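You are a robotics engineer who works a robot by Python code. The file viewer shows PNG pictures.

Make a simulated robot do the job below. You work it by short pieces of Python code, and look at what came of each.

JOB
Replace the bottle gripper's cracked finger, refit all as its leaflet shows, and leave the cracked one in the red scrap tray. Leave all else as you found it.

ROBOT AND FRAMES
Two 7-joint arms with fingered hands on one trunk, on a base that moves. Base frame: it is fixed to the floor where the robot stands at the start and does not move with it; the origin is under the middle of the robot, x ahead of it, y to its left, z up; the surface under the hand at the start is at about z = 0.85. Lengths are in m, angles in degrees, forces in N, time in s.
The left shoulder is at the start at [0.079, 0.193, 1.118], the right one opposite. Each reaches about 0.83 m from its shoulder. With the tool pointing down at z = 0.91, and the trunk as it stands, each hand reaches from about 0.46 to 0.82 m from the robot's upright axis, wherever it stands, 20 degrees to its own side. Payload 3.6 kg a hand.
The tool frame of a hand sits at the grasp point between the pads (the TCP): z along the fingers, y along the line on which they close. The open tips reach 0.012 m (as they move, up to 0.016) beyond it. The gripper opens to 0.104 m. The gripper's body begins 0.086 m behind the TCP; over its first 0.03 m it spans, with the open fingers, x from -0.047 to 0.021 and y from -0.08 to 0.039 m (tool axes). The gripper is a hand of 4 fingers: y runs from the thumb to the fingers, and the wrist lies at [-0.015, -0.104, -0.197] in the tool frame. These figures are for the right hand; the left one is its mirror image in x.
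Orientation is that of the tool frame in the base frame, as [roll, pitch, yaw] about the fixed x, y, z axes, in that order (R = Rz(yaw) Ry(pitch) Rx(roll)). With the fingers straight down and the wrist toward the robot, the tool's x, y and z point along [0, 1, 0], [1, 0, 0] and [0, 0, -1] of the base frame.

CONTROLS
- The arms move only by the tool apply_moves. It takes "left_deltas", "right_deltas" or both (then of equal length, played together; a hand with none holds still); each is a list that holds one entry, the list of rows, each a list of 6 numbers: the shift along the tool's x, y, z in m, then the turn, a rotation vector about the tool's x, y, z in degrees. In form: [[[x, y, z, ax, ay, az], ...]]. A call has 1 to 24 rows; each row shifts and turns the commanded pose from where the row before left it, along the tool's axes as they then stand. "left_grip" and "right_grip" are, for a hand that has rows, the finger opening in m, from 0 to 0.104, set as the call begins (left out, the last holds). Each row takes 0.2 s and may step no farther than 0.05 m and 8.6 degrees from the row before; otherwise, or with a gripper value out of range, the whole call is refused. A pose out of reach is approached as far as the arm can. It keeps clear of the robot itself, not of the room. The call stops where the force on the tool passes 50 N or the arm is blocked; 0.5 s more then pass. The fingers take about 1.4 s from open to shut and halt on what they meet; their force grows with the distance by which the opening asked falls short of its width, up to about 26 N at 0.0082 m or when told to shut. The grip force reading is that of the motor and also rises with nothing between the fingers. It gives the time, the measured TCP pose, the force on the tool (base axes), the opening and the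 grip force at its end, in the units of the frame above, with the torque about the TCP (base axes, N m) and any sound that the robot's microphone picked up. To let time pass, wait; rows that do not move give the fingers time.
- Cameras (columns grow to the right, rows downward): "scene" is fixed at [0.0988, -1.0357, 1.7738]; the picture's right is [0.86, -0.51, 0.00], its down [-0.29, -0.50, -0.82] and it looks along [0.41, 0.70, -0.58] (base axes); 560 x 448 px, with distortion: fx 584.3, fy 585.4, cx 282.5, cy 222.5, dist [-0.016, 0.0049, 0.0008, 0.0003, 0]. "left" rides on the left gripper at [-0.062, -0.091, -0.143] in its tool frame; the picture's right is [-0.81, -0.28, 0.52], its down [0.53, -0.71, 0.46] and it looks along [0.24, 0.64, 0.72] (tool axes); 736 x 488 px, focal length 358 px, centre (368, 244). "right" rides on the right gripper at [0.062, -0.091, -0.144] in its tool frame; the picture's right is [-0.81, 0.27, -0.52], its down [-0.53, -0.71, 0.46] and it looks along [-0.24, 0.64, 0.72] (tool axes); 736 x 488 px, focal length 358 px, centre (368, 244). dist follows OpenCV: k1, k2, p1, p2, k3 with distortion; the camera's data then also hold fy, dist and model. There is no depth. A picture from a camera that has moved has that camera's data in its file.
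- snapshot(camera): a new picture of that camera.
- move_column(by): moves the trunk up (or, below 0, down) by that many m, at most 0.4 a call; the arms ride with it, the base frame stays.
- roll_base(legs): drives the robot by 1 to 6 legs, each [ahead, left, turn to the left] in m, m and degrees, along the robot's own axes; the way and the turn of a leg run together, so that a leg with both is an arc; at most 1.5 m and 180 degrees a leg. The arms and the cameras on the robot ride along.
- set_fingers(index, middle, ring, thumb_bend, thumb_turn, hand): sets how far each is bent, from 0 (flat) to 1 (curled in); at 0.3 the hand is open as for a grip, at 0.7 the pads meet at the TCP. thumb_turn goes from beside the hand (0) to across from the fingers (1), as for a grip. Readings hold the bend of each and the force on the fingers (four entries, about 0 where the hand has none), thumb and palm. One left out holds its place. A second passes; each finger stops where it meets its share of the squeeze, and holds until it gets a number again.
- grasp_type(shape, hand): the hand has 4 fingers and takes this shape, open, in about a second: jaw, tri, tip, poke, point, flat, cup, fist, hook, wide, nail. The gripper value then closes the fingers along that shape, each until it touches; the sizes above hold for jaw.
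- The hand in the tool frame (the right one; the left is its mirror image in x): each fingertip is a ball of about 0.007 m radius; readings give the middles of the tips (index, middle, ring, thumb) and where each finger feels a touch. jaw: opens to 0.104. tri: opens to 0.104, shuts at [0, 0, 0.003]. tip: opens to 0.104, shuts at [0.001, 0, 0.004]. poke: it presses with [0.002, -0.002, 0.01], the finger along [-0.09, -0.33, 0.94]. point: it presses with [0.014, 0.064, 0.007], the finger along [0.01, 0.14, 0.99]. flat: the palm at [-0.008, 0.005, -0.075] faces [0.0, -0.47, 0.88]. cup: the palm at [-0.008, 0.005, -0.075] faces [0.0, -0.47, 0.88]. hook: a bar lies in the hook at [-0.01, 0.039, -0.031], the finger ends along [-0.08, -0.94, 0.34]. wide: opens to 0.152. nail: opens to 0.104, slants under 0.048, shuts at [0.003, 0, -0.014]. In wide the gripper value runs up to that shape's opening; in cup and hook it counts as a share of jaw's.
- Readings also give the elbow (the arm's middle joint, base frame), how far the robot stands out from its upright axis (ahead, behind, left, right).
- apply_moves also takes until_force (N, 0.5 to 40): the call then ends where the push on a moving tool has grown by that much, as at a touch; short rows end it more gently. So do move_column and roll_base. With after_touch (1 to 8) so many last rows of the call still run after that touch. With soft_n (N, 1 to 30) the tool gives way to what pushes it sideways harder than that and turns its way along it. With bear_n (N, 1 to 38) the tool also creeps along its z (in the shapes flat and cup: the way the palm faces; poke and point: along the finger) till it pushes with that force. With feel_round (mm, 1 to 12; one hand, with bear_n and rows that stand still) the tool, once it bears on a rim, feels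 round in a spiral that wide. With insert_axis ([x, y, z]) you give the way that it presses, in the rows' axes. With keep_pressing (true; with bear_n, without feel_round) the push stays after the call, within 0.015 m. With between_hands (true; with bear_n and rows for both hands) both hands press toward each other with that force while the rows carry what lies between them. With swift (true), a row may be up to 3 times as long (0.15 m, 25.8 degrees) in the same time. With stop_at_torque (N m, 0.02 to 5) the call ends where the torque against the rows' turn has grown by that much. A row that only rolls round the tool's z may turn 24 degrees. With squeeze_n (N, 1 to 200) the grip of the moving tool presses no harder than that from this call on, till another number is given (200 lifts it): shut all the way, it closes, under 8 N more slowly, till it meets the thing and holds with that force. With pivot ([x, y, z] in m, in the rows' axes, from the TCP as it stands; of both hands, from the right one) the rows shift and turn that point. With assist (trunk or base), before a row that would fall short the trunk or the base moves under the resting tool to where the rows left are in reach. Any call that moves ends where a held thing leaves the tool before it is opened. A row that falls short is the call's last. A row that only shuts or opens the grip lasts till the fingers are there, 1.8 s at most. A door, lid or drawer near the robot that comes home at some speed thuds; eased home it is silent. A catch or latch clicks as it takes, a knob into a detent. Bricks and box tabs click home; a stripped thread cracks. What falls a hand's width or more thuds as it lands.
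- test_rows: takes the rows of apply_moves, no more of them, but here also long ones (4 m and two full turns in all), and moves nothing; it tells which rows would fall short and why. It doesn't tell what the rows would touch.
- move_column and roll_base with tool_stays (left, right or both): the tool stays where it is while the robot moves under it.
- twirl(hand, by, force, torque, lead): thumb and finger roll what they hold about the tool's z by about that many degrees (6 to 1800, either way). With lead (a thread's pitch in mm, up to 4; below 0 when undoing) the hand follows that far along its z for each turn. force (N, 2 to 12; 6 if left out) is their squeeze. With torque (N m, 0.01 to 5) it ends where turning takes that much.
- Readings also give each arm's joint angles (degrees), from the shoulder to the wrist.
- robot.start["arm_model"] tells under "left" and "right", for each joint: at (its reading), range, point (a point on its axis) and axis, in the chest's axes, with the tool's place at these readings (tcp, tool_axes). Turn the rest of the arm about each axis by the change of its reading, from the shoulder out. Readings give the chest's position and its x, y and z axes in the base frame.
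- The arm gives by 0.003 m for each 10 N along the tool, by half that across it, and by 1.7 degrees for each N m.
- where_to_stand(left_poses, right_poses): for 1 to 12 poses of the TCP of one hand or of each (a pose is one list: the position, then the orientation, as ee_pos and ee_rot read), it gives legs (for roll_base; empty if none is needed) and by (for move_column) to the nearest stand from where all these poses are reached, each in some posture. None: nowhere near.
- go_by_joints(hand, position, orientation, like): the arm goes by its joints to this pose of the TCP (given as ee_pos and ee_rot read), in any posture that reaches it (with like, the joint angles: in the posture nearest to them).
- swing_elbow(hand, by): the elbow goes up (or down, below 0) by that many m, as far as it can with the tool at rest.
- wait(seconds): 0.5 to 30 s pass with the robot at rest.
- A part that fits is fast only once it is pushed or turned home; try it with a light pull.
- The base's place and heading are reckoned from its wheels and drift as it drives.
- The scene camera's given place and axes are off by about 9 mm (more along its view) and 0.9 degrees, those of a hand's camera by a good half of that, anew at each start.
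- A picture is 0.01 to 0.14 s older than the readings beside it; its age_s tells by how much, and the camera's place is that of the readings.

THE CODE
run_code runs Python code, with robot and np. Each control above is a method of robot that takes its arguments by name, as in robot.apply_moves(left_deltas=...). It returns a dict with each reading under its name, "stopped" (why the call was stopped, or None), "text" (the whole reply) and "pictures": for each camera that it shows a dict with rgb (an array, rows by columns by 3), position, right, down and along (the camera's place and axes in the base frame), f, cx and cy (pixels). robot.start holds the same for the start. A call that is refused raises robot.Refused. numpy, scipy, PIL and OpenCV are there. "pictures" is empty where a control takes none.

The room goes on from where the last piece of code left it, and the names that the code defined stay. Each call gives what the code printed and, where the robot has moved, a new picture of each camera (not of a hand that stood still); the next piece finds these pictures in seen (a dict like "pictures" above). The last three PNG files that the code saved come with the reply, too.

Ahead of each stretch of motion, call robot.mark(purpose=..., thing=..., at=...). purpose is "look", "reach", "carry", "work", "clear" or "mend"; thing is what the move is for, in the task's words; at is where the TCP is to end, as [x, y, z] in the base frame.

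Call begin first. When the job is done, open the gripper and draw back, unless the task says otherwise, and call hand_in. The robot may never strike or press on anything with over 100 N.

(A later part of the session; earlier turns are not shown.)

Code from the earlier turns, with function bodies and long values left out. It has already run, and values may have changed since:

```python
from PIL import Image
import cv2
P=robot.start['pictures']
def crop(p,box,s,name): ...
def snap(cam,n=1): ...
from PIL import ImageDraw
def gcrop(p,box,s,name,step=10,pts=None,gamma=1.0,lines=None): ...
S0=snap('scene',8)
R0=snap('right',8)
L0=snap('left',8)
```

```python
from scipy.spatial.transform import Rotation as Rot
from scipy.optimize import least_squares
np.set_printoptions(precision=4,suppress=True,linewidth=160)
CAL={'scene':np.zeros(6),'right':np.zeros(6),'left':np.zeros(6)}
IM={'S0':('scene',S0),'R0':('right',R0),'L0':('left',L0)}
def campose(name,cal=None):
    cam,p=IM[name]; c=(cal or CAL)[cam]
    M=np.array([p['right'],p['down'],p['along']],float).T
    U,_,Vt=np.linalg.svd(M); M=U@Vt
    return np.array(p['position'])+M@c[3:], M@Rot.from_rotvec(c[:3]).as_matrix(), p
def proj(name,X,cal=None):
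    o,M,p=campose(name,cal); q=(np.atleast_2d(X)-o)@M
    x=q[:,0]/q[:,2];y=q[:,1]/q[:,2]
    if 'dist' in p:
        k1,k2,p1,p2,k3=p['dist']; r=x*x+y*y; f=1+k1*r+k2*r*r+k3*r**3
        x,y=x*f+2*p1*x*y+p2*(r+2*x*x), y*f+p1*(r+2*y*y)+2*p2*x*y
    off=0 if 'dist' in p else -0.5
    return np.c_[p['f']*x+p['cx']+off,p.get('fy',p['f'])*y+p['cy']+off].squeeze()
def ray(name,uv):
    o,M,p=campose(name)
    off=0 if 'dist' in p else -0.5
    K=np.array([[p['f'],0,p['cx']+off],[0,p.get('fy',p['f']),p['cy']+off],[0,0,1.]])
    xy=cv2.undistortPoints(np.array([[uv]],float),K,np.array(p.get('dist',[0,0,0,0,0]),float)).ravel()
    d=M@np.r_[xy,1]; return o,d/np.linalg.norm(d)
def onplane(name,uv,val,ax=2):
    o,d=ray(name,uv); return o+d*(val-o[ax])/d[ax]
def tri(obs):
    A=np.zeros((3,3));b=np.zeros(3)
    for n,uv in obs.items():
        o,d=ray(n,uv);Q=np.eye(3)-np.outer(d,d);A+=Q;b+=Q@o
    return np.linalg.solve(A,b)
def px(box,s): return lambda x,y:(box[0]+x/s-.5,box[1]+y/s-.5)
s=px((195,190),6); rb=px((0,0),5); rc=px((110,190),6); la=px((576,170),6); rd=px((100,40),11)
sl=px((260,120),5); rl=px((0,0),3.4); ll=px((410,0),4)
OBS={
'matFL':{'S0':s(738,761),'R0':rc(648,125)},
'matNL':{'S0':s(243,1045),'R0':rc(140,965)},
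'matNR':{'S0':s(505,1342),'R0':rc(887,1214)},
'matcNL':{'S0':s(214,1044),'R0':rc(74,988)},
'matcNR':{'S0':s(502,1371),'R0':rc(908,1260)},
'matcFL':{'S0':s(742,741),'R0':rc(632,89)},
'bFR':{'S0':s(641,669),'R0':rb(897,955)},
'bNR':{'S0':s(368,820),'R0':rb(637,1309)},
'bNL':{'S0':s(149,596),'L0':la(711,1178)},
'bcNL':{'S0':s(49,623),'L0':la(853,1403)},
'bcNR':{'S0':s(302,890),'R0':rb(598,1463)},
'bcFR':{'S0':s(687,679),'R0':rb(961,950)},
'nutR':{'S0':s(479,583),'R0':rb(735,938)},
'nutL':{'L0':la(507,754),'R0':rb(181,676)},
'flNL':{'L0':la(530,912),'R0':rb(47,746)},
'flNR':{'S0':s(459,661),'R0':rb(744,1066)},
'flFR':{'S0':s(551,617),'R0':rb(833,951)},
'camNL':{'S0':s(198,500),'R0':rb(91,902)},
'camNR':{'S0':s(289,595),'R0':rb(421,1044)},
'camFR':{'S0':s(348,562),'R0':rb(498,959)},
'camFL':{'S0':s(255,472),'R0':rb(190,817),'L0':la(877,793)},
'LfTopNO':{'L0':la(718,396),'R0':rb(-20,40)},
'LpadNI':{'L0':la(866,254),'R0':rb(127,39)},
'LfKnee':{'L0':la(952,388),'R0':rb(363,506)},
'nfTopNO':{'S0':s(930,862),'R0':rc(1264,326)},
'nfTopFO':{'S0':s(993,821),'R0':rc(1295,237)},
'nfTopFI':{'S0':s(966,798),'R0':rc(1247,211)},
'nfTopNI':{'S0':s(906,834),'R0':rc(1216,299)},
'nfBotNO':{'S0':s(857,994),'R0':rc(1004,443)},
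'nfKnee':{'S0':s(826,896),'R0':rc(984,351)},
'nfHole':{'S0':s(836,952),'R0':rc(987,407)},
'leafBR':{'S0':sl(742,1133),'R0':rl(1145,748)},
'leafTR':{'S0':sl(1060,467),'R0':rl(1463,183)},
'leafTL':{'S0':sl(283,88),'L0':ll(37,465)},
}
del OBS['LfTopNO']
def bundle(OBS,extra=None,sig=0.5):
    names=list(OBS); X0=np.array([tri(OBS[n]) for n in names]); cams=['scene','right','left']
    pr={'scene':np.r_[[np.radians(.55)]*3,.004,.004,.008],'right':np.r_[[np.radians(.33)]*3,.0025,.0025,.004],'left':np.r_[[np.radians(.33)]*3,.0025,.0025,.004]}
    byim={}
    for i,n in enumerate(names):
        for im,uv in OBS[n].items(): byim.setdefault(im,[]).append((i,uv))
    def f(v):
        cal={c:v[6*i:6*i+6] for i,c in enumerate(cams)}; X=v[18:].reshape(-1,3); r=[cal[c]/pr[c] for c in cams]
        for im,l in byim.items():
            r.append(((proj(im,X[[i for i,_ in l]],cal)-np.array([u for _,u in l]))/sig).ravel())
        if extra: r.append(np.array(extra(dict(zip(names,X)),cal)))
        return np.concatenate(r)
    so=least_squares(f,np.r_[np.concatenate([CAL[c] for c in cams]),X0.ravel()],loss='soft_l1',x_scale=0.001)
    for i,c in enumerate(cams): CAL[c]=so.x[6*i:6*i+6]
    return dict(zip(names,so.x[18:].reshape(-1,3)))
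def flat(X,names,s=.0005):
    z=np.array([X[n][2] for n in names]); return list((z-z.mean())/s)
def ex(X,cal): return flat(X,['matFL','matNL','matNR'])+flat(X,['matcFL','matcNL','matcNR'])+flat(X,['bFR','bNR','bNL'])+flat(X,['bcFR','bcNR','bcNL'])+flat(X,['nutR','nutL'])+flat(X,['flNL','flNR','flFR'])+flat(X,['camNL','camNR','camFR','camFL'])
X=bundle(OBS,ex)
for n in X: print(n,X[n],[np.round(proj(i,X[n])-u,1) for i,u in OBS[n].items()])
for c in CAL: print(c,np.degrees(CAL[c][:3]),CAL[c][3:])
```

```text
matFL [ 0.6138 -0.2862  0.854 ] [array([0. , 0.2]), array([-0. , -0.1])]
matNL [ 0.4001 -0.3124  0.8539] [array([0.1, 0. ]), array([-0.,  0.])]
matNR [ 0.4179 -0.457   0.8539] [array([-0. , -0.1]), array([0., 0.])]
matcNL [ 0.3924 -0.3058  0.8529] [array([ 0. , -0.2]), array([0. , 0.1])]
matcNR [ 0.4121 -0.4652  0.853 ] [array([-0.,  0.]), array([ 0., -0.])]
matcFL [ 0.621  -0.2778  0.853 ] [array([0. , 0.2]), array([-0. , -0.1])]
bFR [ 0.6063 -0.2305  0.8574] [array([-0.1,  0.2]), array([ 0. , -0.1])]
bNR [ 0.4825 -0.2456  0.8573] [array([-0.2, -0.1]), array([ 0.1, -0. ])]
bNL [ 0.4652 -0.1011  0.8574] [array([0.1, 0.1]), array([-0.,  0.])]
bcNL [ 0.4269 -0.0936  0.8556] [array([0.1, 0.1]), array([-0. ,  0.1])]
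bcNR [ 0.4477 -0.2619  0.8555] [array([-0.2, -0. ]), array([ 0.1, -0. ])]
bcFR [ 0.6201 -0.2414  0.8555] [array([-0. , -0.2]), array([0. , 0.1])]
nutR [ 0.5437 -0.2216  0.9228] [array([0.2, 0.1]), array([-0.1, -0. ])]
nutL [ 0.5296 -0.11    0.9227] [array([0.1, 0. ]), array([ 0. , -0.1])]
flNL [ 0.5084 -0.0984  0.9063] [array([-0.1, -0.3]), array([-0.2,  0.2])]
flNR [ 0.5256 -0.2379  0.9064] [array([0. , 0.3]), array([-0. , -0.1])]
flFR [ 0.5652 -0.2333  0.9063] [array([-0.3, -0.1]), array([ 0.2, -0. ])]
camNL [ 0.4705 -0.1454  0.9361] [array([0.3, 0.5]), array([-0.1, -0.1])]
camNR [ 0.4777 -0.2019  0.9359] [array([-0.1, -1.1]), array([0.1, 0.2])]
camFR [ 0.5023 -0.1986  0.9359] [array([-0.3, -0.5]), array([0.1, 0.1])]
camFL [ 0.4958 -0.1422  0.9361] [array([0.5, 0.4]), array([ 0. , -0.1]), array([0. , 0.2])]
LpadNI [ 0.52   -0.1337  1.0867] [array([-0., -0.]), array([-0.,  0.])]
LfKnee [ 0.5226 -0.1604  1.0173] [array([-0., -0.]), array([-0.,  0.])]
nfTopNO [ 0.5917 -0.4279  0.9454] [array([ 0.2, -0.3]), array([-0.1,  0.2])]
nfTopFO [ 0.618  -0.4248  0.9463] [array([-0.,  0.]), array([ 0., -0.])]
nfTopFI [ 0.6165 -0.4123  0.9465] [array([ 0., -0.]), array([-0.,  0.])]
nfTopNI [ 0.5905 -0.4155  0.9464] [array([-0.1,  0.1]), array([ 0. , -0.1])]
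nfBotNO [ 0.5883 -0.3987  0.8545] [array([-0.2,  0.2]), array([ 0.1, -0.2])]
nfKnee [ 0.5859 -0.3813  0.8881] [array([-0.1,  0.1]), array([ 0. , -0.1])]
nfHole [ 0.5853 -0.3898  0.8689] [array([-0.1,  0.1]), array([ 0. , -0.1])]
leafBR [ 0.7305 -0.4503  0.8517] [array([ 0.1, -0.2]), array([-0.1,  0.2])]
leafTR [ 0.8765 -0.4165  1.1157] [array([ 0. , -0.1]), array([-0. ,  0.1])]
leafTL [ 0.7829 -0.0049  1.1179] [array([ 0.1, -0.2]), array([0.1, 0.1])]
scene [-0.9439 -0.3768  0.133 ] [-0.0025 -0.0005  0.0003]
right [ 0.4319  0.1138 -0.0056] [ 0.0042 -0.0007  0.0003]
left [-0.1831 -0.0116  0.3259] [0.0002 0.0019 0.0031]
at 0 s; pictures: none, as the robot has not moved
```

```python
YAW=7.0
def setframe(O_,yaw):
    global O,RW,U,V,YAW
    YAW=yaw;O=np.array([O_[0],O_[1],0.]);RW=Rot.from_euler('z',yaw,degrees=True).as_matrix();U=RW[:,0];V=RW[:,1]
setframe((X['nutR']+X['nutL'])/2,7.0)
def loc(p): return (np.array(p)-O)@RW
def wor(q): return O+np.array(q)@RW.T
def lp(name,uv,val,ax):
    o,d=ray(name,uv);o=loc(o);d=d@RW; return o+d*(val-o[ax])/d[ax]
for n in X: print(n,loc(X[n])*1000)
print('old finger near face u=-13')
for n,uv in dict(topNI=rd(352,432),topNO=rd(532,543),elbO=rd(482,931),ledge=rd(328,757),ledgeI=rd(275,718),kneeO=rd(135,975),botO=rd(130,1163),knee=rb(455,552),Lknee=rb(363,506),LbotI=rb(381,637)).items(): print(n,lp('R0',uv,-.013,0)*1000)
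print('pad top')
for n,uv in dict(NI=rd(282,268),NO=rd(367,323),FI=rd(470,122),FO=rd(546,170),TN=rd(503,353),TF=rd(624,261),TNi=rd(446,317),neck=rd(428,268)).items(): print(n,lp('R0',uv,1.0867,2)*1000)
print('Lpad top')
for n,uv in dict(NI=la(866,254),NO=la(820,287),FI=la(674,142),FO=la(629,174),TN=la(727,307),TF=la(606,236),TNi=la(759,283),neck=la(754,248)).items(): print(n,lp('L0',uv,1.0867,2)*1000)
print('pad bottom',lp('R0',rd(326,716),-.012,0)*1000)
print('mat')
for n,uv in dict(p1=rc(572,452),p2=rc(662,491),p3=rc(604,614),p4=rc(497,570),q1=rc(915,600),q2=rc(1000,637),q3=rc(955,757),q4=rc(857,716)).items(): print(n,lp('R0',uv,.858,2)*1000)
for n,uv in dict(a=rc(325,906),b=rc(431,942),c=rc(406,806),d=rc(463,830),e=rc(729,1048),f=rc(828,1081),g=rc(794,950),h=rc(847,971),post1=rc(652,258),post2=rc(689,275)).items(): print(n,lp('R0',uv,.853,2)*1000)
lb=px((420,260),5)
for n,uv in dict(a=lb(390,82),b=lb(642,265),c=lb(283,672),d=lb(62,445)).items(): print('tray',n,onplane('L0',uv,.872))
print('purple',onplane('L0',lb(520,820),.852))
for n,o in dict(pinEndR={'R0':rb(457,703),'S0':s(351,394)},pinEndL={'R0':rb(260,607),'S0':s(297,351)}).items(): print(n,loc(tri(o))*1000)
```

```text
matFL [  61.9256 -128.9007  853.96  ]
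matNL [-153.3264 -128.8363  853.9363]
matNR [-153.3667 -274.5566  853.8911]
matcNL [-160.1902 -121.3834  852.9157]
matcNR [-160.0561 -281.9552  852.9592]
matcFL [  70.1305 -121.4298  852.9942]
bFR [ 61.228  -72.7013 857.3836]
bNR [-63.4003 -72.638  857.339 ]
bNL [-62.9655  72.9135 857.4288]
bcNL [-100.1282   85.0875  855.5535]
bcNR [-99.9948 -84.5695 855.4798]
bcFR [ 73.5974 -85.1742 855.4842]
nutR [  0.2045 -56.2366 922.7966]
nutL [ -0.2045  56.2366 922.6859]
flNL [-19.7771  70.2966 906.3481]
flNR [-19.7419 -70.1838 906.3795]
flFR [ 20.1147 -70.5177 906.2666]
camNL [-63.1607  28.357  936.0631]
camNR [-62.8762 -28.676  935.9112]
camFR [-38.0656 -28.3842 935.9005]
camFL [-37.686   28.4004 936.1006]
LpadNI [ -12.6094   33.8523 1086.7255]
LfKnee [ -13.2715    7.0885 1017.2896]
nfTopNO [  22.7252 -266.8796  945.3704]
nfTopFO [  49.2479 -267.0303  946.3104]
nfTopFI [  49.2748 -254.3938  946.4905]
nfTopNI [  23.0717 -254.3794  946.4495]
nfBotNO [  22.8929 -237.446   854.5473]
nfKnee [  22.6807 -219.9457  888.0963]
nfHole [  21.0567 -228.2212  868.9321]
leafBR [ 157.7661 -306.0043  851.7369]
leafTR [ 306.7834 -290.207  1115.6502]
leafTL [ 264.0144  129.652  1117.9478]
old finger near face u=-13
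topNI [ -13.      -40.3066 1077.1257]
topNO [ -13.      -53.1619 1076.2663]
elbO [ -13.      -52.3921 1034.2838]
ledge [ -13.      -39.9364 1044.2208]
ledgeI [ -13.      -35.9114 1045.3167]
kneeO [ -13.      -25.7772 1007.9956]
botO [-13.     -25.5076 983.5101]
knee [ -13.       -7.785  1017.4443]
Lknee [ -13.        7.2576 1016.9931]
LbotI [-13.       6.316  984.3051]
pad top
NI [ -11.6858  -34.3919 1086.7   ]
NO [ -12.2443  -40.4966 1086.7   ]
FI [  12.2119  -34.4504 1086.7   ]
FO [  11.9308  -40.1316 1086.7   ]
TN [  -7.8548  -47.5779 1086.7   ]
TF [   7.5478  -48.1625 1086.7   ]
TNi [  -7.571   -43.4209 1086.7   ]
neck [  -4.0149  -40.2326 1086.7   ]
Lpad top
NI [ -12.6125   33.8478 1086.7   ]
NO [ -12.7768   40.0256 1086.7   ]
FI [  11.6488   33.5472 1086.7   ]
FO [  11.5975   39.9335 1086.7   ]
TN [  -8.6304   47.8538 1086.7   ]
TF [   6.8135   48.1649 1086.7   ]
TNi [  -8.4239   43.3564 1086.7   ]
neck [  -4.6878   40.     1086.7   ]
pad bottom [ -12.      -39.1111 1047.2731]
mat
p1 [ -27.8677 -150.5675  858.    ]
p2 [ -27.8813 -171.0199  858.    ]
p3 [ -59.5764 -172.1232  858.    ]
p4 [ -59.5512 -149.0361  858.    ]
q1 [ -27.7745 -231.6122  858.    ]
q2 [ -27.8259 -253.1211  858.    ]
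q3 [ -59.3721 -253.3289  858.    ]
q4 [ -59.1997 -229.6514  858.    ]
a [-132.8695 -151.5728  853.    ]
b [-132.6665 -171.7448  853.    ]
c [-110.0274 -155.6858  853.    ]
d [-110.5662 -167.3074  853.    ]
e [-132.9338 -232.441   853.    ]
f [-132.618  -253.6965  853.    ]
g [-110.1409 -237.0879  853.    ]
h [-110.4168 -249.0849  853.    ]
post1 [  28.7925 -144.8195  853.    ]
post2 [  28.8698 -153.8802  853.    ]
tray a [0.67   0.0226 0.872 ]
tray b [ 0.5859 -0.0064  0.872 ]
tray c [0.5339 0.1327 0.872 ]
tray d [0.6191 0.1645 0.872 ]
purple [0.4824 0.0975 0.852 ]
pinEndR [-24.9527 -14.9651 994.7573]
pinEndL [-24.9592  18.0986 993.4302]
at 0 s; pictures: none, as the robot has not moved
```

```python
def cyl_pts(c,r,u0,u1,n=40):
    t=np.linspace(0,2*np.pi,n,endpoint=False)
    return np.array([wor([u,c[0]+r*np.cos(a),c[1]+r*np.sin(a)]) for u in (u0,u1) for a in t])
def redmask(p):
    a=p['rgb'].astype(float); return (a[...,0]-np.maximum(a[...,1],a[...,2]))/(a[...,0]+20)
def contour(img,seed,lev):
    up=cv2.resize(img.astype(np.float32),None,fx=4,fy=4,interpolation=cv2.INTER_LINEAR)
    m=(up>lev).astype(np.uint8); n,lab=cv2.connectedComponents(m); l=lab[int(seed[1]*4),int(seed[0]*4)]
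    c=max(cv2.findContours((lab==l).astype(np.uint8),cv2.RETR_EXTERNAL,cv2.CHAIN_APPROX_NONE)[0],key=len)[:,0,:]
    return (c+.5)/4-.5
def redimg(p):
    a=p['rgb'].astype(float); return a[...,0]-a[...,1]
CK=[('R0',-1,contour(redimg(R0),(95,136),65)),('R0',1,contour(redimg(R0),(57,117),65)),('S0',-1,contour(redimg(S0),(254,254),75))]
ang=np.linspace(0,2*np.pi,24,endpoint=False);D=np.c_[np.cos(ang),np.sin(ang)]
def f(v):
    r=[]
    for im,sg,c in CK:
        q=proj(im,cyl_pts((sg*v[0]+v[5],v[1]),v[2],v[3],v[4])); r.append((q@D.T).max(0)-(c@D.T).max(0))
    r.append([(v[4]+.0135)/.001,v[5]/.001]); return np.concatenate(r)
so=least_squares(f,[.016,.996,.0075,-.03,-.0135,0],x_scale=.001);print(so.x*1000,np.std(so.fun))
gcrop(R0,(290,160,540,488),4,'a.png',gamma=.6)
gcrop(L0,(260,140,480,488),4,'b.png',gamma=.6)
gcrop(S0,(130,0,240,120),8,'c.png',gamma=.7)
def Rm(e): return Rot.from_euler('xyz',e,degrees=True).as_matrix()
def eul(R): return Rot.from_matrix(R).as_euler('xyz',degrees=True)
def frame(y,z):
    z=np.array(z,float);z/=np.linalg.norm(z);y=np.array(y,float);y-=z*(y@z);y/=np.linalg.norm(y);return np.c_[np.cross(y,z),y,z]
Z=np.array([0,0,1.])
def pose(q,R): return list(map(float,np.r_[wor(q),eul(R)]))
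Rd=frame(U,-Z); Rv=frame(V,-Z)
for n,R in (('u',Rd),('v',Rv)):
    print(n,robot.where_to_stand(right_poses=[pose([0,-.04,1.14],R),pose([0,-.04,1.085],R),pose([-.044,-.161,.89],R),pose([.036,-.236,.89],R),list(map(float,np.r_[.6,.08,.92,eul(R)]))])['text'])
def pinR(sy,a,r):
    R=frame(sy*V,U*np.cos(np.radians(a))-Z*np.sin(np.radians(a))); return Rot.from_rotvec(U*np.radians(r)).as_matrix()@R
for sy in (-1,1):
  for a in (0,20,45):
    for r in (-40,0,40):
        R=pinR(sy,a,r); print(sy,a,r,robot.where_to_stand(left_poses=[pose([-.022,-.016,.997],R),pose([-.08,-.016,.997],R)])['text'][:150])
```

```text
[ 15.9684 996.4539   6.2376 -26.739  -13.8693  -0.1995] 0.36158278635854524
u legs: []
by: 0.0
v legs: [[0.15, -0.075, 0.0]]
by: 0.0
-1 0 -40 legs: []
by: 0.0
code6:39: UserWarning: Gimbal lock detected. Setting third angle to zero since it is not possible to uniquely determine all angles.
  R=pinR(sy,a,r); print(sy,a,r,robot.where_to_stand(left_poses=[pose([-.022,-.016,.997],R),pose([-.08,-.016,.997],R)])['text'][:150])
-1 0 0 legs: []
by: 0.0
-1 0 40 legs: []
by: 0.0
-1 20 -40 legs: []
by: 0.0
-1 20 0 legs: []
by: 0.0
-1 20 40 legs: []
by: 0.0
-1 45 -40 legs: []
by: 0.0
-1 45 0 legs: []
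by: 0.0
-1 45 40 legs: [[0.0, -0.075, 0.0]]
by: 0.0
1 0 -40 legs: [[0.0, -0.15, 0.0]]
by: 0.0
1 0 0 legs: [[0.0, -0.075, 0.0], [0.0, 0.0, -15.0]]
by: 0.0
1 0 40 legs: [[0.0, -0.075, 0.0]]
by: -0.1
1 20 -40 legs: [[0.0, -0.075, 0.0]]
by: 0.0
1 20 0 legs: [[0.0, -0.15, 0.0]]
by: 0.0
1 20 40 legs: [[0.0, -0.15, 0.0]]
by: 0.0
1 45 -40 legs: []
by: 0.0
1 45 0 legs: [[0.0, -0.15, 0.0]]
by: 0.0
1 45 40 legs: [[0.0, -0.3, 0.0]]
by: 0.0
at 0 s; pictures: scene, a.png, b.png, c.png
```

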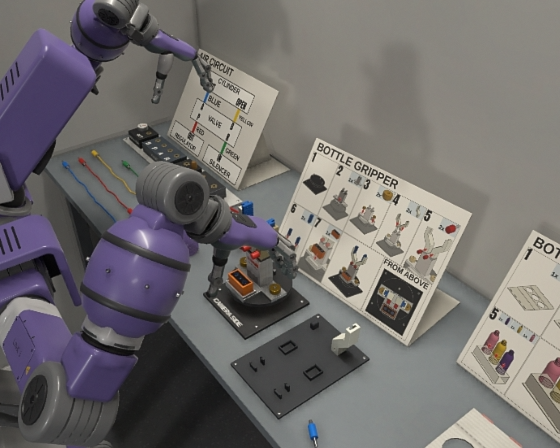

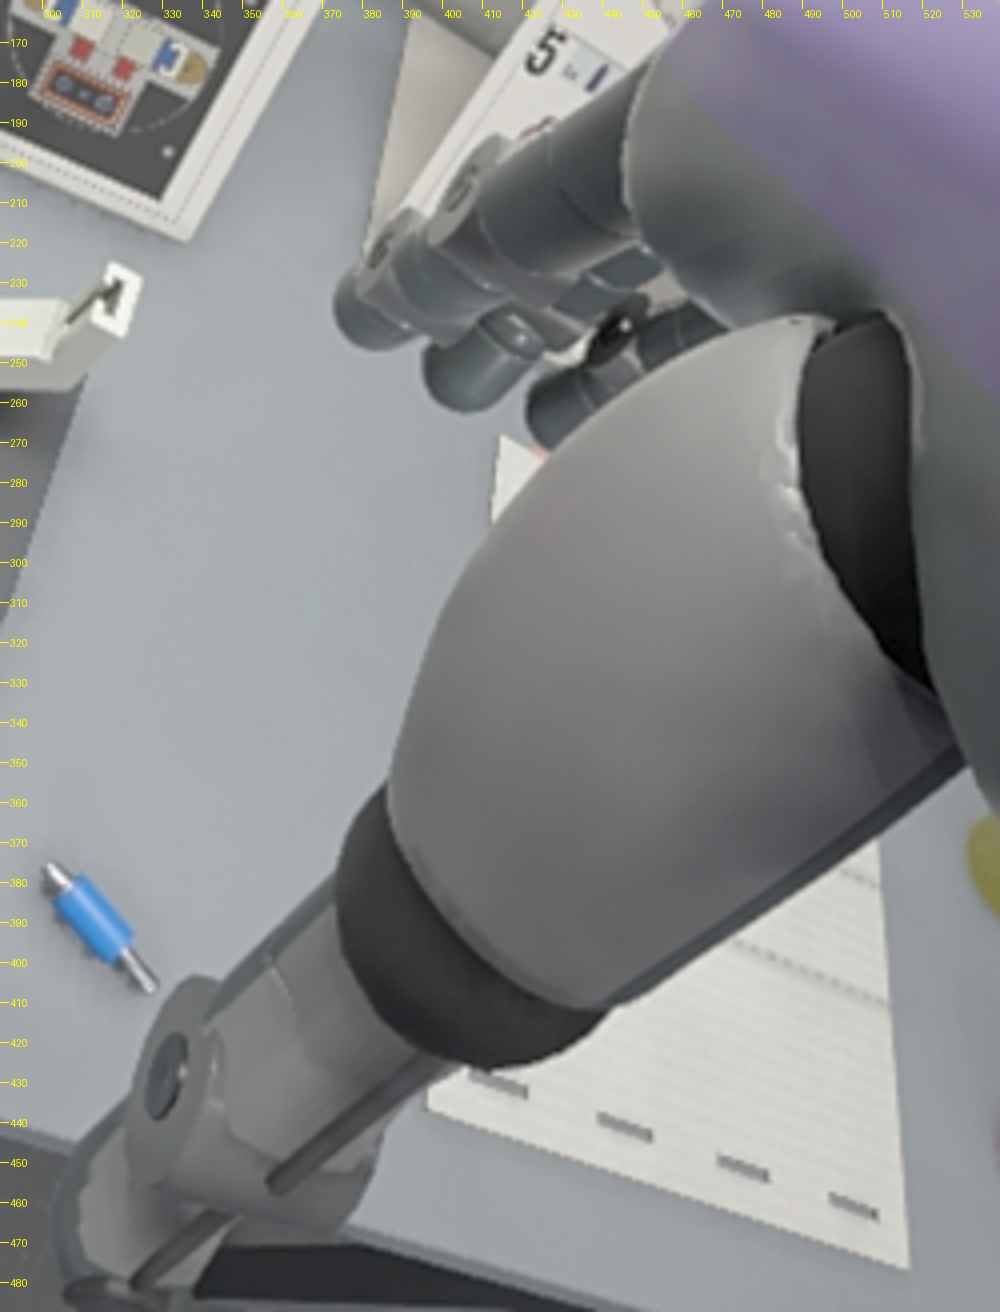

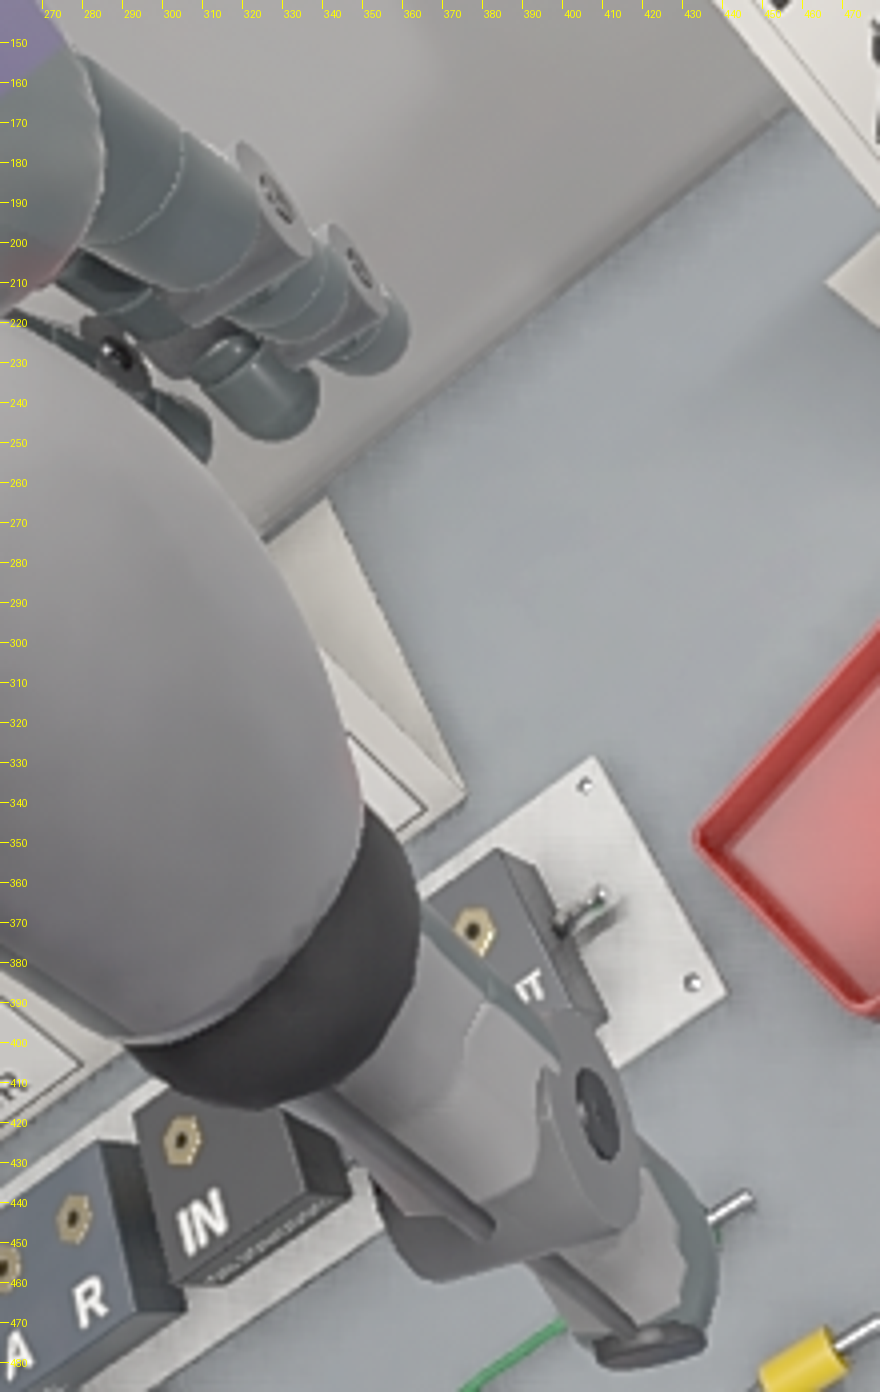

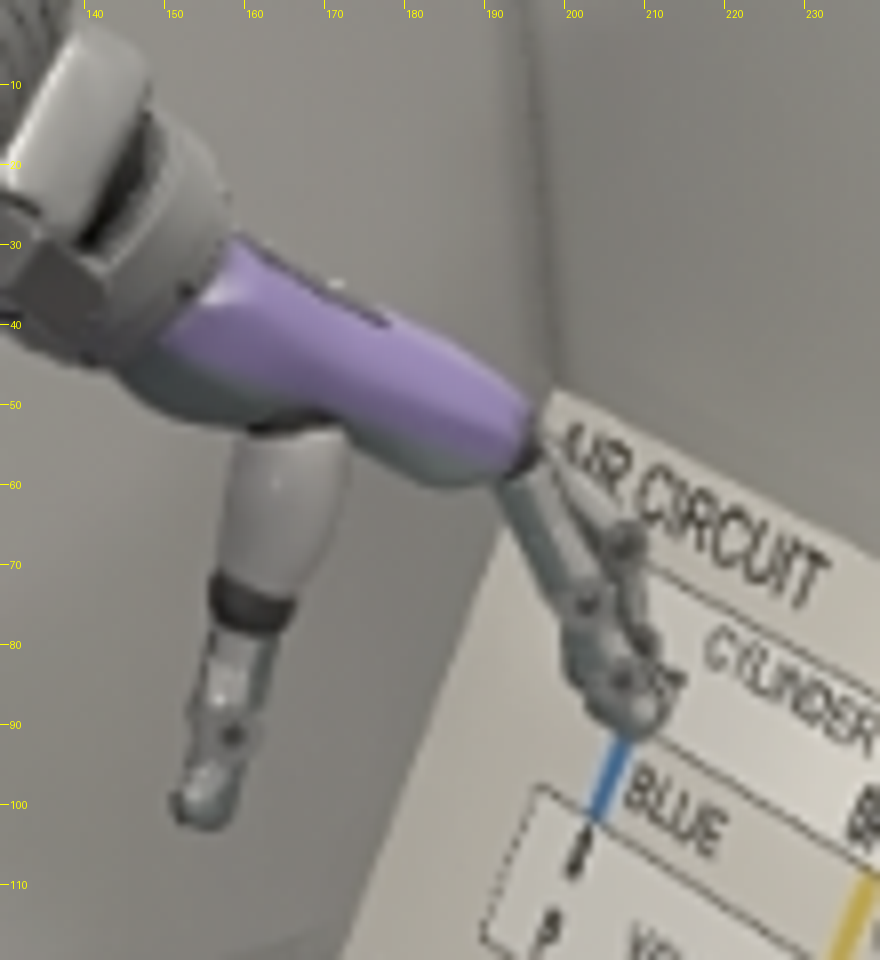

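```python
AM=robot.start['arm_model']; ST=dict(robot.start)
def upd(r):
    for k,v in r.items():
        if k not in('pictures','text'): ST[k]=v
    return r
def fk(h,q):
    m=AM[h];R=np.eye(3);t=np.zeros(3);pts=[]
    for i in range(7):
        p=np.array(m['point'][i]);pts.append(R@p+t)
        Ri=Rot.from_rotvec(np.array(m['axis'][i])/np.linalg.norm(m['axis'][i])*np.radians(q[i]-m['at'][i])).as_matrix()
        t=R@(p-Ri@p)+t;R=R@Ri
    C=np.array(ST['chest axes']).T;c=np.array(ST['chest position'])
    return C@(R@np.array(m['tcp'])+t)+c, C@R@np.array(m['tool_axes']).T, np.array([C@p+c for p in pts])
def ik(h,p,R,q0,w=.002):
    rg=np.array(AM[h]['range']);mid=rg.mean(1);hf=(rg[:,1]-rg[:,0])/2
    def f(q):
        pp,RR,_=fk(h,q);return np.r_[(pp-p)*10,Rot.from_matrix(RR@R.T).as_rotvec(),w*((q-mid)/hf)**3*3]
    so=least_squares(f,np.clip(q0,rg[:,0]+.1,rg[:,1]-.1),bounds=(rg[:,0],rg[:,1]),max_nfev=60);return so.x,np.linalg.norm(so.fun[:6])
def cur(h): return np.array(ST[h+'_ee_pos']),Rm(ST[h+'_ee_rot'])
CMD={h:cur(h) for h in('left','right')}
from scipy.spatial.transform import Slerp
from scipy.interpolate import CubicSpline,PchipInterpolator
def path(start,wps,step=.035,rstep=7.,n=None,ease=True):
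    ps=np.array([start[0]]+[w[0] for w in wps]);Rs=Rot.from_matrix([start[1]]+[w[1] for w in wps])
    c=np.array([max(np.linalg.norm(ps[i+1]-ps[i])/step,np.degrees((Rs[i+1]*Rs[i].inv()).magnitude())/rstep,1e-3) for i in range(len(wps))])
    t=np.r_[0,np.cumsum(c)]; n=n or max(1,int(np.ceil(t[-1]*(1.2 if ease else 1))))
    x=np.linspace(0,1,n+1)[1:]
    if ease: x=x-0.2*np.sin(2*np.pi*x)/(2*np.pi)
    tt=np.clip(x*t[-1],0,t[-1])
    pp=loc(ps); P_=wor(PchipInterpolator(t,pp)(tt)) if len(wps)>1 else ps[0]+np.outer(tt/t[-1],ps[1]-ps[0])
    return list(zip(P_,Slerp(t,Rs)(tt).as_matrix()))
def torows(start,pl):
    p,R=start;rows=[]
    for p2,R2 in pl:
        rows.append([float(a) for a in np.r_[R.T@(p2-p),np.degrees(Rot.from_matrix(R.T@R2).as_rotvec())]]);p,R=p2,R2
    return rows
for a in (0,15,30):
    for r in (-70,-45,-20,0,20,40):
        R=pinR(-1,a,r); pl=path(CMD['left'],[(wor([-.09,0,1.05]),R),(wor([-.022,-.016,.997]),R)])
        q=np.array(ST['left_joint angles'])
        for p_,R_ in pl[::2]+[pl[-1]]: q,e=ik('left',p_,R_,q)
        print(a,r,len(pl),np.round(q),round(e,3),fk('left',q)[2][[3,5]].ravel())
R=pinR(-1,15,-30)
print(robot.test_rows(left_deltas=[torows(CMD['left'],path(CMD['left'],[(wor([-.09,0,1.05]),R),(wor([-.022,-.016,.997]),R)]))])['text'])
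print('table edge',[loc(onplane('R0',uv,.85))*1000 for uv in (rc(0,1178),rc(420,1305))])
```

```text
0 -70 19 [ 142.  -23. -128.  102. -164.  110.  -66.] 0.383 [ 0.3453  0.0496  1.198   0.2972 -0.1456  0.9898]
0 -45 20 [ 148.  -23. -130.  106. -164.  100.  -87.] 0.294 [ 0.3372  0.05    1.2215  0.2983 -0.1328  1.0006]
0 -20 22 [ 152.  -23. -131.  108. -164.   90. -107.] 0.165 [ 0.3285  0.0505  1.2411  0.3015 -0.1214  1.0098]
0 0 23 [ 156.  -23. -133.  110. -164.   81. -120.] 0.037 [ 0.3194  0.051   1.2584  0.3065 -0.1103  1.0185]
0 20 25 [ 146.  -11. -121.  110. -162.   76. -158.] 0.0 [ 0.3597  0.1064  1.225   0.3096 -0.1161  1.0468]
0 40 28 [ 157.  -18. -123.  106. -141.   65. -172.] 0.0 [ 0.3227  0.0733  1.2725  0.3123 -0.1385  1.0756]
15 -70 19 [ 148.  -23. -132.  107. -164.  104.  -55.] 0.327 [ 0.337   0.0507  1.2227  0.3011 -0.1219  0.9933]
15 -45 19 [ 155.  -23. -133.  110. -164.   92.  -75.] 0.209 [ 0.3237  0.0511  1.2509  0.3049 -0.1098  1.0111]
15 -20 20 [ 162.  -23. -134.  112. -164.   78.  -91.] 0.062 [ 0.306   0.0516  1.2795  0.3127 -0.0981  1.0319]
15 0 22 [ 145.   -7. -118.  112. -164.   73. -137.] 0.0 [ 0.3661  0.1312  1.2251  0.3187 -0.1034  1.0625]
15 20 24 [ 147.   -9. -113.  106. -145.   69. -162.] 0.0 [ 0.359   0.1182  1.2351  0.3222 -0.1319  1.0943]
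15 40 26 [ 167.  -23. -124.   99. -117.   52. -172.] 0.016 [ 0.2855  0.0485  1.3024  0.3262 -0.1665  1.113 ]
30 -70 19 [ 155.  -23. -135.  111. -164.   96.  -44.] 0.355 [ 0.3243  0.0517  1.2505  0.3075 -0.0997  1.0045]
30 -45 18 [ 163.  -23. -136.  114. -164.   81.  -61.] 0.224 [ 0.3019  0.0521  1.2854  0.3156 -0.0892  1.0332]
30 -20 19 [ 170.  -20. -136.  114. -164.   60.  -79.] 0.075 [ 0.284   0.0651  1.3156  0.331  -0.0841  1.0722]
30 0 20 [ 141.    1. -108.  110. -150.   63. -147.] 0.0 [ 0.3764  0.1678  1.2112  0.3419 -0.1006  1.1086]
30 20 22 [ 147.   -7. -107.  100. -127.   64. -169.] 0.0 [ 0.3595  0.1262  1.2385  0.3473 -0.1447  1.1376]
30 40 24 [ 169.  -23. -124.   94. -104.   48. -172.] 0.128 [ 0.28    0.0485  1.3083  0.3414 -0.176   1.1363]
left hand would fall short: row 4, 5, 6, 7, 8, 9, 10, 11, 12, 13, 14, 15, 16, 17, 18, 19, 20 (row 4: the arm would meet the robot's body; short by 0.023 m and 5.0 degrees; another posture of the arm reaches the last pose; with assist the robot looks for a place from which the rows are in reach)
left fingertips at the last pose, as now bent (base frame): [[0.524, -0.237, 1.021], [0.529, -0.229, 1.036], [0.529, -0.221, 1.051], [0.512, -0.133, 0.968]]
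table edge [array([-191.5342, -126.978 ,  850.    ]), array([-191.8984, -199.2156,  850.    ])]
at 0 s; pictures: scene
```

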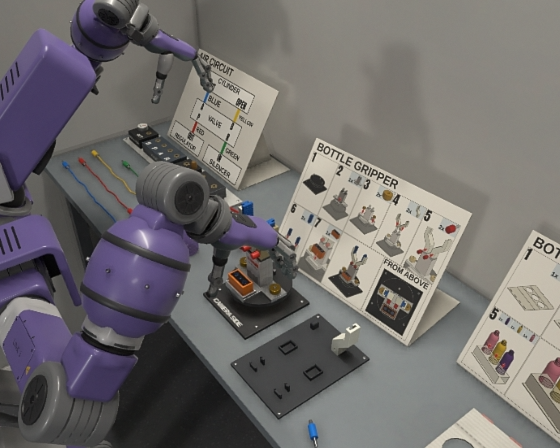

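```python
import warnings; warnings.filterwarnings('ignore')
import time
rng=np.random.default_rng(0)
def sols(h,p,R,n=10):
    rg=np.array(AM[h]['range']);out=[]
    for i in range(n):
        q,e=ik(h,p,R,rng.uniform(rg[:,0],rg[:,1])*.8,w=.004)
        if e<.02 and not any(np.abs(q-o).max()<15 for o in out): out.append(q)
    return out
t=time.time()
for sy,a,r in [(-1,15,0),(-1,15,-30),(-1,15,30),(-1,30,0),(-1,30,-60)]:
    R=pinR(sy,a,r)
    for q in sols('left',wor([-.022,-.016,.997]),R,7):
        rg=np.array(AM['left']['range'])
        print(sy,a,r,np.round(q),'margin',round(np.min(np.minimum(q-rg[:,0],rg[:,1]-q))),fk('left',q)[2][[3,5]].ravel())
print(time.time()-t)
```

```text
-1 15 0 [ 95.   1. -79. 112.  -5. -79. -13.] margin 24 [ 0.3616  0.1714  0.9827  0.3187 -0.1035  1.0626]
-1 15 0 [ 145.   -7. -118.  112. -164.   73. -137.] margin 0 [ 0.3663  0.1314  1.2248  0.3187 -0.1035  1.0626]
-1 15 0 [ 81.  -3. -68. 112. -11. -76. -29.] margin 20 [ 0.3217  0.1499  0.9228  0.3187 -0.1034  1.0626]
-1 15 -30 [ 76.   4. -73. 112. -35. -60.   8.] margin 27 [ 0.3035  0.185   0.8978  0.3164 -0.0848  1.0016]
-1 15 -30 [ 50. -10. -52. 112. 148.  42. 154.] margin 13 [ 0.191   0.1151  0.834   0.3164 -0.0848  1.0015]
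-1 15 30 [ 150.  -12. -114.  102. -134.   67. -172.] margin 0 [ 0.347   0.1005  1.2494  0.3244 -0.1498  1.106 ]
-1 15 30 [ 71. -22. -54. 102. 163.  92. 107.] margin 1 [ 0.2688  0.0545  0.9087  0.3244 -0.1499  1.1059]
-1 15 30 [102.  -8. -77. 102.  13. -94. -37.] margin 15 [ 0.3696  0.1234  1.0222  0.3244 -0.1499  1.106 ]
-1 15 30 [ 117.   -6.  -89.  102. -155.   88.  158.] margin 9 [ 0.3856  0.1328  1.0944  0.3244 -0.1498  1.106 ]
-1 15 30 [120.  -6. -91. 102.  27. -87. -19.] margin 17 [ 0.3863  0.1328  1.1074  0.3244 -0.1499  1.106 ]
-1 30 0 [112.   3. -83. 110.  20. -77.   3.] margin 26 [ 0.3883  0.1821  1.0682  0.3419 -0.1006  1.1087]
-1 30 0 [ 102.    1.  -75.  109. -164.   80.  172.] margin 0 [ 0.3763  0.1726  1.0198  0.3432 -0.1002  1.1104]
-1 30 -60 [ 71.   9. -71. 111. -53. -44.  52.] margin 32 [ 0.2845  0.2163  0.8808  0.3364 -0.0565  0.9624]
-1 30 -60 [ 49.  -3. -50. 111. -43. -24.  20.] margin 20 [ 0.1914  0.1537  0.8263  0.3364 -0.0565  0.9624]
-1 30 -60 [ 41. -11. -42. 111. 159.  17. 168.] margin 4 [ 0.1482  0.1121  0.8214  0.3364 -0.0565  0.9623]
11.352340936660767
at 0 s; pictures: none, as the robot has not moved
```

```python
b0=onplane('L0',lb(655,885),.85); print('bottle base',b0, 'r',np.linalg.norm(onplane('L0',lb(780,915),.85)-b0))
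for z in (.95,1.0,1.03,1.06): print(z,onplane('L0',lb(510,820),z))
BOT=b0[:2]
def boxd(q,lo,hi): return np.linalg.norm(np.maximum(0,np.maximum(np.array(lo)-q,q-np.array(hi))),axis=-1)
def obst(p):
    q=loc(p);d={}
    d['fix']=np.minimum(boxd(q,[-.014,-.054,.9],[.014,.054,1.087]),boxd(q,[-.075,-.075,.85],[.075,.075,.937]))
    d['bot']=np.hypot(np.maximum(0,np.linalg.norm(p[:,:2]-BOT,axis=1)-.035),np.maximum(0,p[:,2]-1.02))
    d['tab']=boxd(q,[-.192,-2,.8],[1,2,.853])
    A,B,C=X['leafBR'],X['leafTR'],X['leafTL'];e1=(B-A);e2=(C-B)
    s_=np.clip((p-A)@e1/(e1@e1),0,1);t_=np.clip((p-A)@e2/(e2@e2),0,1)
    d['leaf']=np.linalg.norm(p-A-np.outer(s_,e1)-np.outer(t_,e2),axis=1)
    return d
def body(h,q):
    p,R,pts=fk(h,q);m=1 if h=='right' else -1
    S=[(pts[3]+(pts[5]-pts[3])*t,.065-.015*t) for t in np.linspace(0,1,5)]+[(pts[1]+(pts[3]-pts[1])*t,.06) for t in (.5,.75)]
    for c,r in (([-.015,-.104,-.197],.05),([-.013,-.06,-.14],.04),([-.013,-.02,-.11],.035),([-.013,.015,-.085],.032),([.062,-.091,-.144],.02)):
        S.append((p+R@(np.array(c)*[m,1,1]),r))
    return np.array([s[0] for s in S]),np.array([s[1] for s in S])
def clear(h,q):
    c,r=body(h,q);return {k:round(float((v-r).min()),3) for k,v in obst(c).items()}
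def armgap(ql,qr):
    a,ra=body('left',ql);b,rb_=body('right',qr);return round(float((np.linalg.norm(a[:,None]-b[None],axis=2)-ra[:,None]-rb_[None]).min()),3)
qr0=np.array(ST['right_joint angles']);ql0=np.array(ST['left_joint angles'])
def rot(ax,deg): return Rot.from_rotvec(np.array(ax)*np.radians(deg)).as_matrix()
print('right')
for n,p,R in [('pad',wor([0,-.037,1.088]),Rd),('padup',wor([0,-.037,1.135]),Rd),('pocket',wor([-.044,-.161,.895]),Rd),('old',wor([0,-.024,1.025]),Rd),('old tilt',wor([0,-.024,1.025]),rot(U,-20)@Rd),('new',wor([.036,-.236,.895]),Rd)]+[('tray %d %d'%(y,t),np.array([.6,.085,.885]),rot(Z,y)@rot(U,t)@Rd) for y in (-20,0,13,35) for t in (0,15,30)]:
    q,e=ik('right',p,R,qr0);print(n,np.round(q),round(e,3),fk('right',q)[2][3],clear('right',q))
RP=pinR(-1,20,0)
ql1,e=ik('left',wor([-.10,.0,1.04]),RP,[95,3,-79,112,-5,-75,-5]);print(np.round(ql1),e)
for t in np.linspace(0,1,11):
    q=ql0+(ql1-ql0)*t;print(round(t,1),fk('left',q)[0],clear('left',q),armgap(q,qr0))
```

```text
bottle base [0.4585 0.0759 0.85  ] r 0.026935403818346873
0.95 [0.4698 0.0856 0.95  ]
1.0 [0.4628 0.0784 1.    ]
1.03 [0.4587 0.074  1.03  ]
1.06 [0.4545 0.0697 1.06  ]
right
pad [ -6. 128.  55. 108.  95. -62.  46.] 0.0 [ 0.2231 -0.4222  1.2731] {'fix': 0.054, 'bot': 0.267, 'tab': 0.288, 'leaf': 0.227}
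padup [ -6. 130.  60. 102. 100. -68.  42.] 0.0 [ 0.2231 -0.4159  1.282 ] {'fix': 0.101, 'bot': 0.303, 'tab': 0.335, 'leaf': 0.25}
pocket [ 76.  77. -43. 115.  65. -63.  30.] 0.0 [ 0.1554 -0.4927  1.0687] {'fix': 0.076, 'bot': 0.305, 'tab': 0.095, 'leaf': 0.181}
old [ -8. 130.  47. 114.  86. -53.  56.] 0.0 [ 0.2341 -0.4174  1.2696] {'fix': -0.009, 'bot': 0.214, 'tab': 0.225, 'leaf': 0.195}
old tilt [-18. 136.  60. 116.  73. -75.  59.] 0.0 [ 0.2746 -0.3897  1.2612] {'fix': -0.01, 'bot': 0.161, 'tab': 0.224, 'leaf': 0.192}
new [ 94.  67. -56.  86.  73. -60.   9.] 0.0 [ 0.2152 -0.4695  1.0622] {'fix': 0.107, 'bot': 0.369, 'tab': 0.095, 'leaf': 0.118}
tray -20 0 [-66. 147.  85. 106.  37. -48. 100.] 0.761 [ 0.3536 -0.3381  1.0768] {'fix': 0.017, 'bot': 0.006, 'tab': 0.074, 'leaf': 0.061}
tray -20 15 [-66. 147.  84. 104.  36. -44. 109.] 0.576 [ 0.3534 -0.3382  1.0761] {'fix': 0.012, 'bot': 0.012, 'tab': 0.066, 'leaf': 0.055}
tray -20 30 [-66. 147.  70. 102. 164.  31. -19.] 0.582 [ 0.3516 -0.3395  1.0693] {'fix': -0.032, 'bot': 0.03, 'tab': 0.038, 'leaf': 0.043}
tray 0 0 [-66. 147.  85. 104.  37. -41.  84.] 0.639 [ 0.3535 -0.3381  1.0767] {'fix': 0.009, 'bot': 0.004, 'tab': 0.08, 'leaf': 0.067}
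tray 0 15 [-62. 147.  68. 100. 164.  21. -35.] 0.662 [ 0.354  -0.3399  1.0879] {'fix': -0.017, 'bot': 0.034, 'tab': 0.055, 'leaf': 0.05}
tray 0 30 [-63. 147.  69.  97. 164.  15. -24.] 0.479 [ 0.3537 -0.3397  1.0844] {'fix': -0.023, 'bot': 0.044, 'tab': 0.047, 'leaf': 0.039}
tray 13 0 [-66. 147.  85. 102.  40. -37.  72.] 0.574 [ 0.3535 -0.3381  1.0767] {'fix': 0.002, 'bot': 0.011, 'tab': 0.084, 'leaf': 0.072}
tray 13 15 [-61. 147.  68.  97. 164.  13. -40.] 0.606 [ 0.3546 -0.3398  1.0944] {'fix': -0.027, 'bot': 0.043, 'tab': 0.062, 'leaf': 0.051}
tray 13 30 [-62. 147.  70.  93. 164.   6. -30.] 0.452 [ 0.3541 -0.3395  1.0866] {'fix': -0.04, 'bot': 0.054, 'tab': 0.053, 'leaf': 0.039}
tray 35 0 [-66. 147.  85.  99.  51. -29.  45.] 0.508 [ 0.3536 -0.3381  1.0768] {'fix': -0.013, 'bot': 0.028, 'tab': 0.087, 'leaf': 0.082}
tray 35 15 [-66. 147.  85.  95.  68. -24.  40.] 0.452 [ 0.3535 -0.3381  1.0766] {'fix': -0.033, 'bot': 0.036, 'tab': 0.081, 'leaf': 0.068}
tray 35 30 [-66. 147.  83.  91.  90. -19.  28.] 0.426 [ 0.3534 -0.3382  1.0758] {'fix': -0.05, 'bot': 0.051, 'tab': 0.073, 'leaf': 0.053}
[123.  -2. -90. 124.  17. -94.  14.] 3.2758919971903026e-05
0.0 [0.4978 0.0823 1.2579] {'fix': 0.298, 'bot': 0.257, 'tab': 0.287, 'leaf': 0.334} 0.363
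0.1 [ 0.477  -0.0354  1.2353] {'fix': 0.22, 'bot': 0.241, 'tab': 0.281, 'leaf': 0.308} 0.311
0.2 [ 0.421  -0.1343  1.2326] {'fix': 0.172, 'bot': 0.225, 'tab': 0.274, 'leaf': 0.331} 0.275
0.3 [ 0.3582 -0.2024  1.2546] {'fix': 0.172, 'bot': 0.202, 'tab': 0.267, 'leaf': 0.375} 0.204
0.4 [ 0.3175 -0.2414  1.2925] {'fix': 0.196, 'bot': 0.177, 'tab': 0.26, 'leaf': 0.384} 0.149
0.5 [ 0.3148 -0.2609  1.3262] {'fix': 0.198, 'bot': 0.154, 'tab': 0.252, 'leaf': 0.372} 0.114
0.6 [ 0.3468 -0.2703  1.3328] {'fix': 0.181, 'bot': 0.132, 'tab': 0.245, 'leaf': 0.363} 0.096
0.7 [ 0.3949 -0.2722  1.2985] {'fix': 0.131, 'bot': 0.111, 'tab': 0.237, 'leaf': 0.356} 0.097
0.8 [ 0.4353 -0.2619  1.2252] {'fix': 0.128, 'bot': 0.092, 'tab': 0.23, 'leaf': 0.346} 0.123
0.9 [ 0.4508 -0.2318  1.1304] {'fix': 0.143, 'bot': 0.076, 'tab': 0.196, 'leaf': 0.337} 0.172
1.0 [ 0.4374 -0.178   1.04  ] {'fix': 0.129, 'bot': 0.059, 'tab': 0.169, 'leaf': 0.325} 0.187
at 0 s; pictures: none, as the robot has not moved
```

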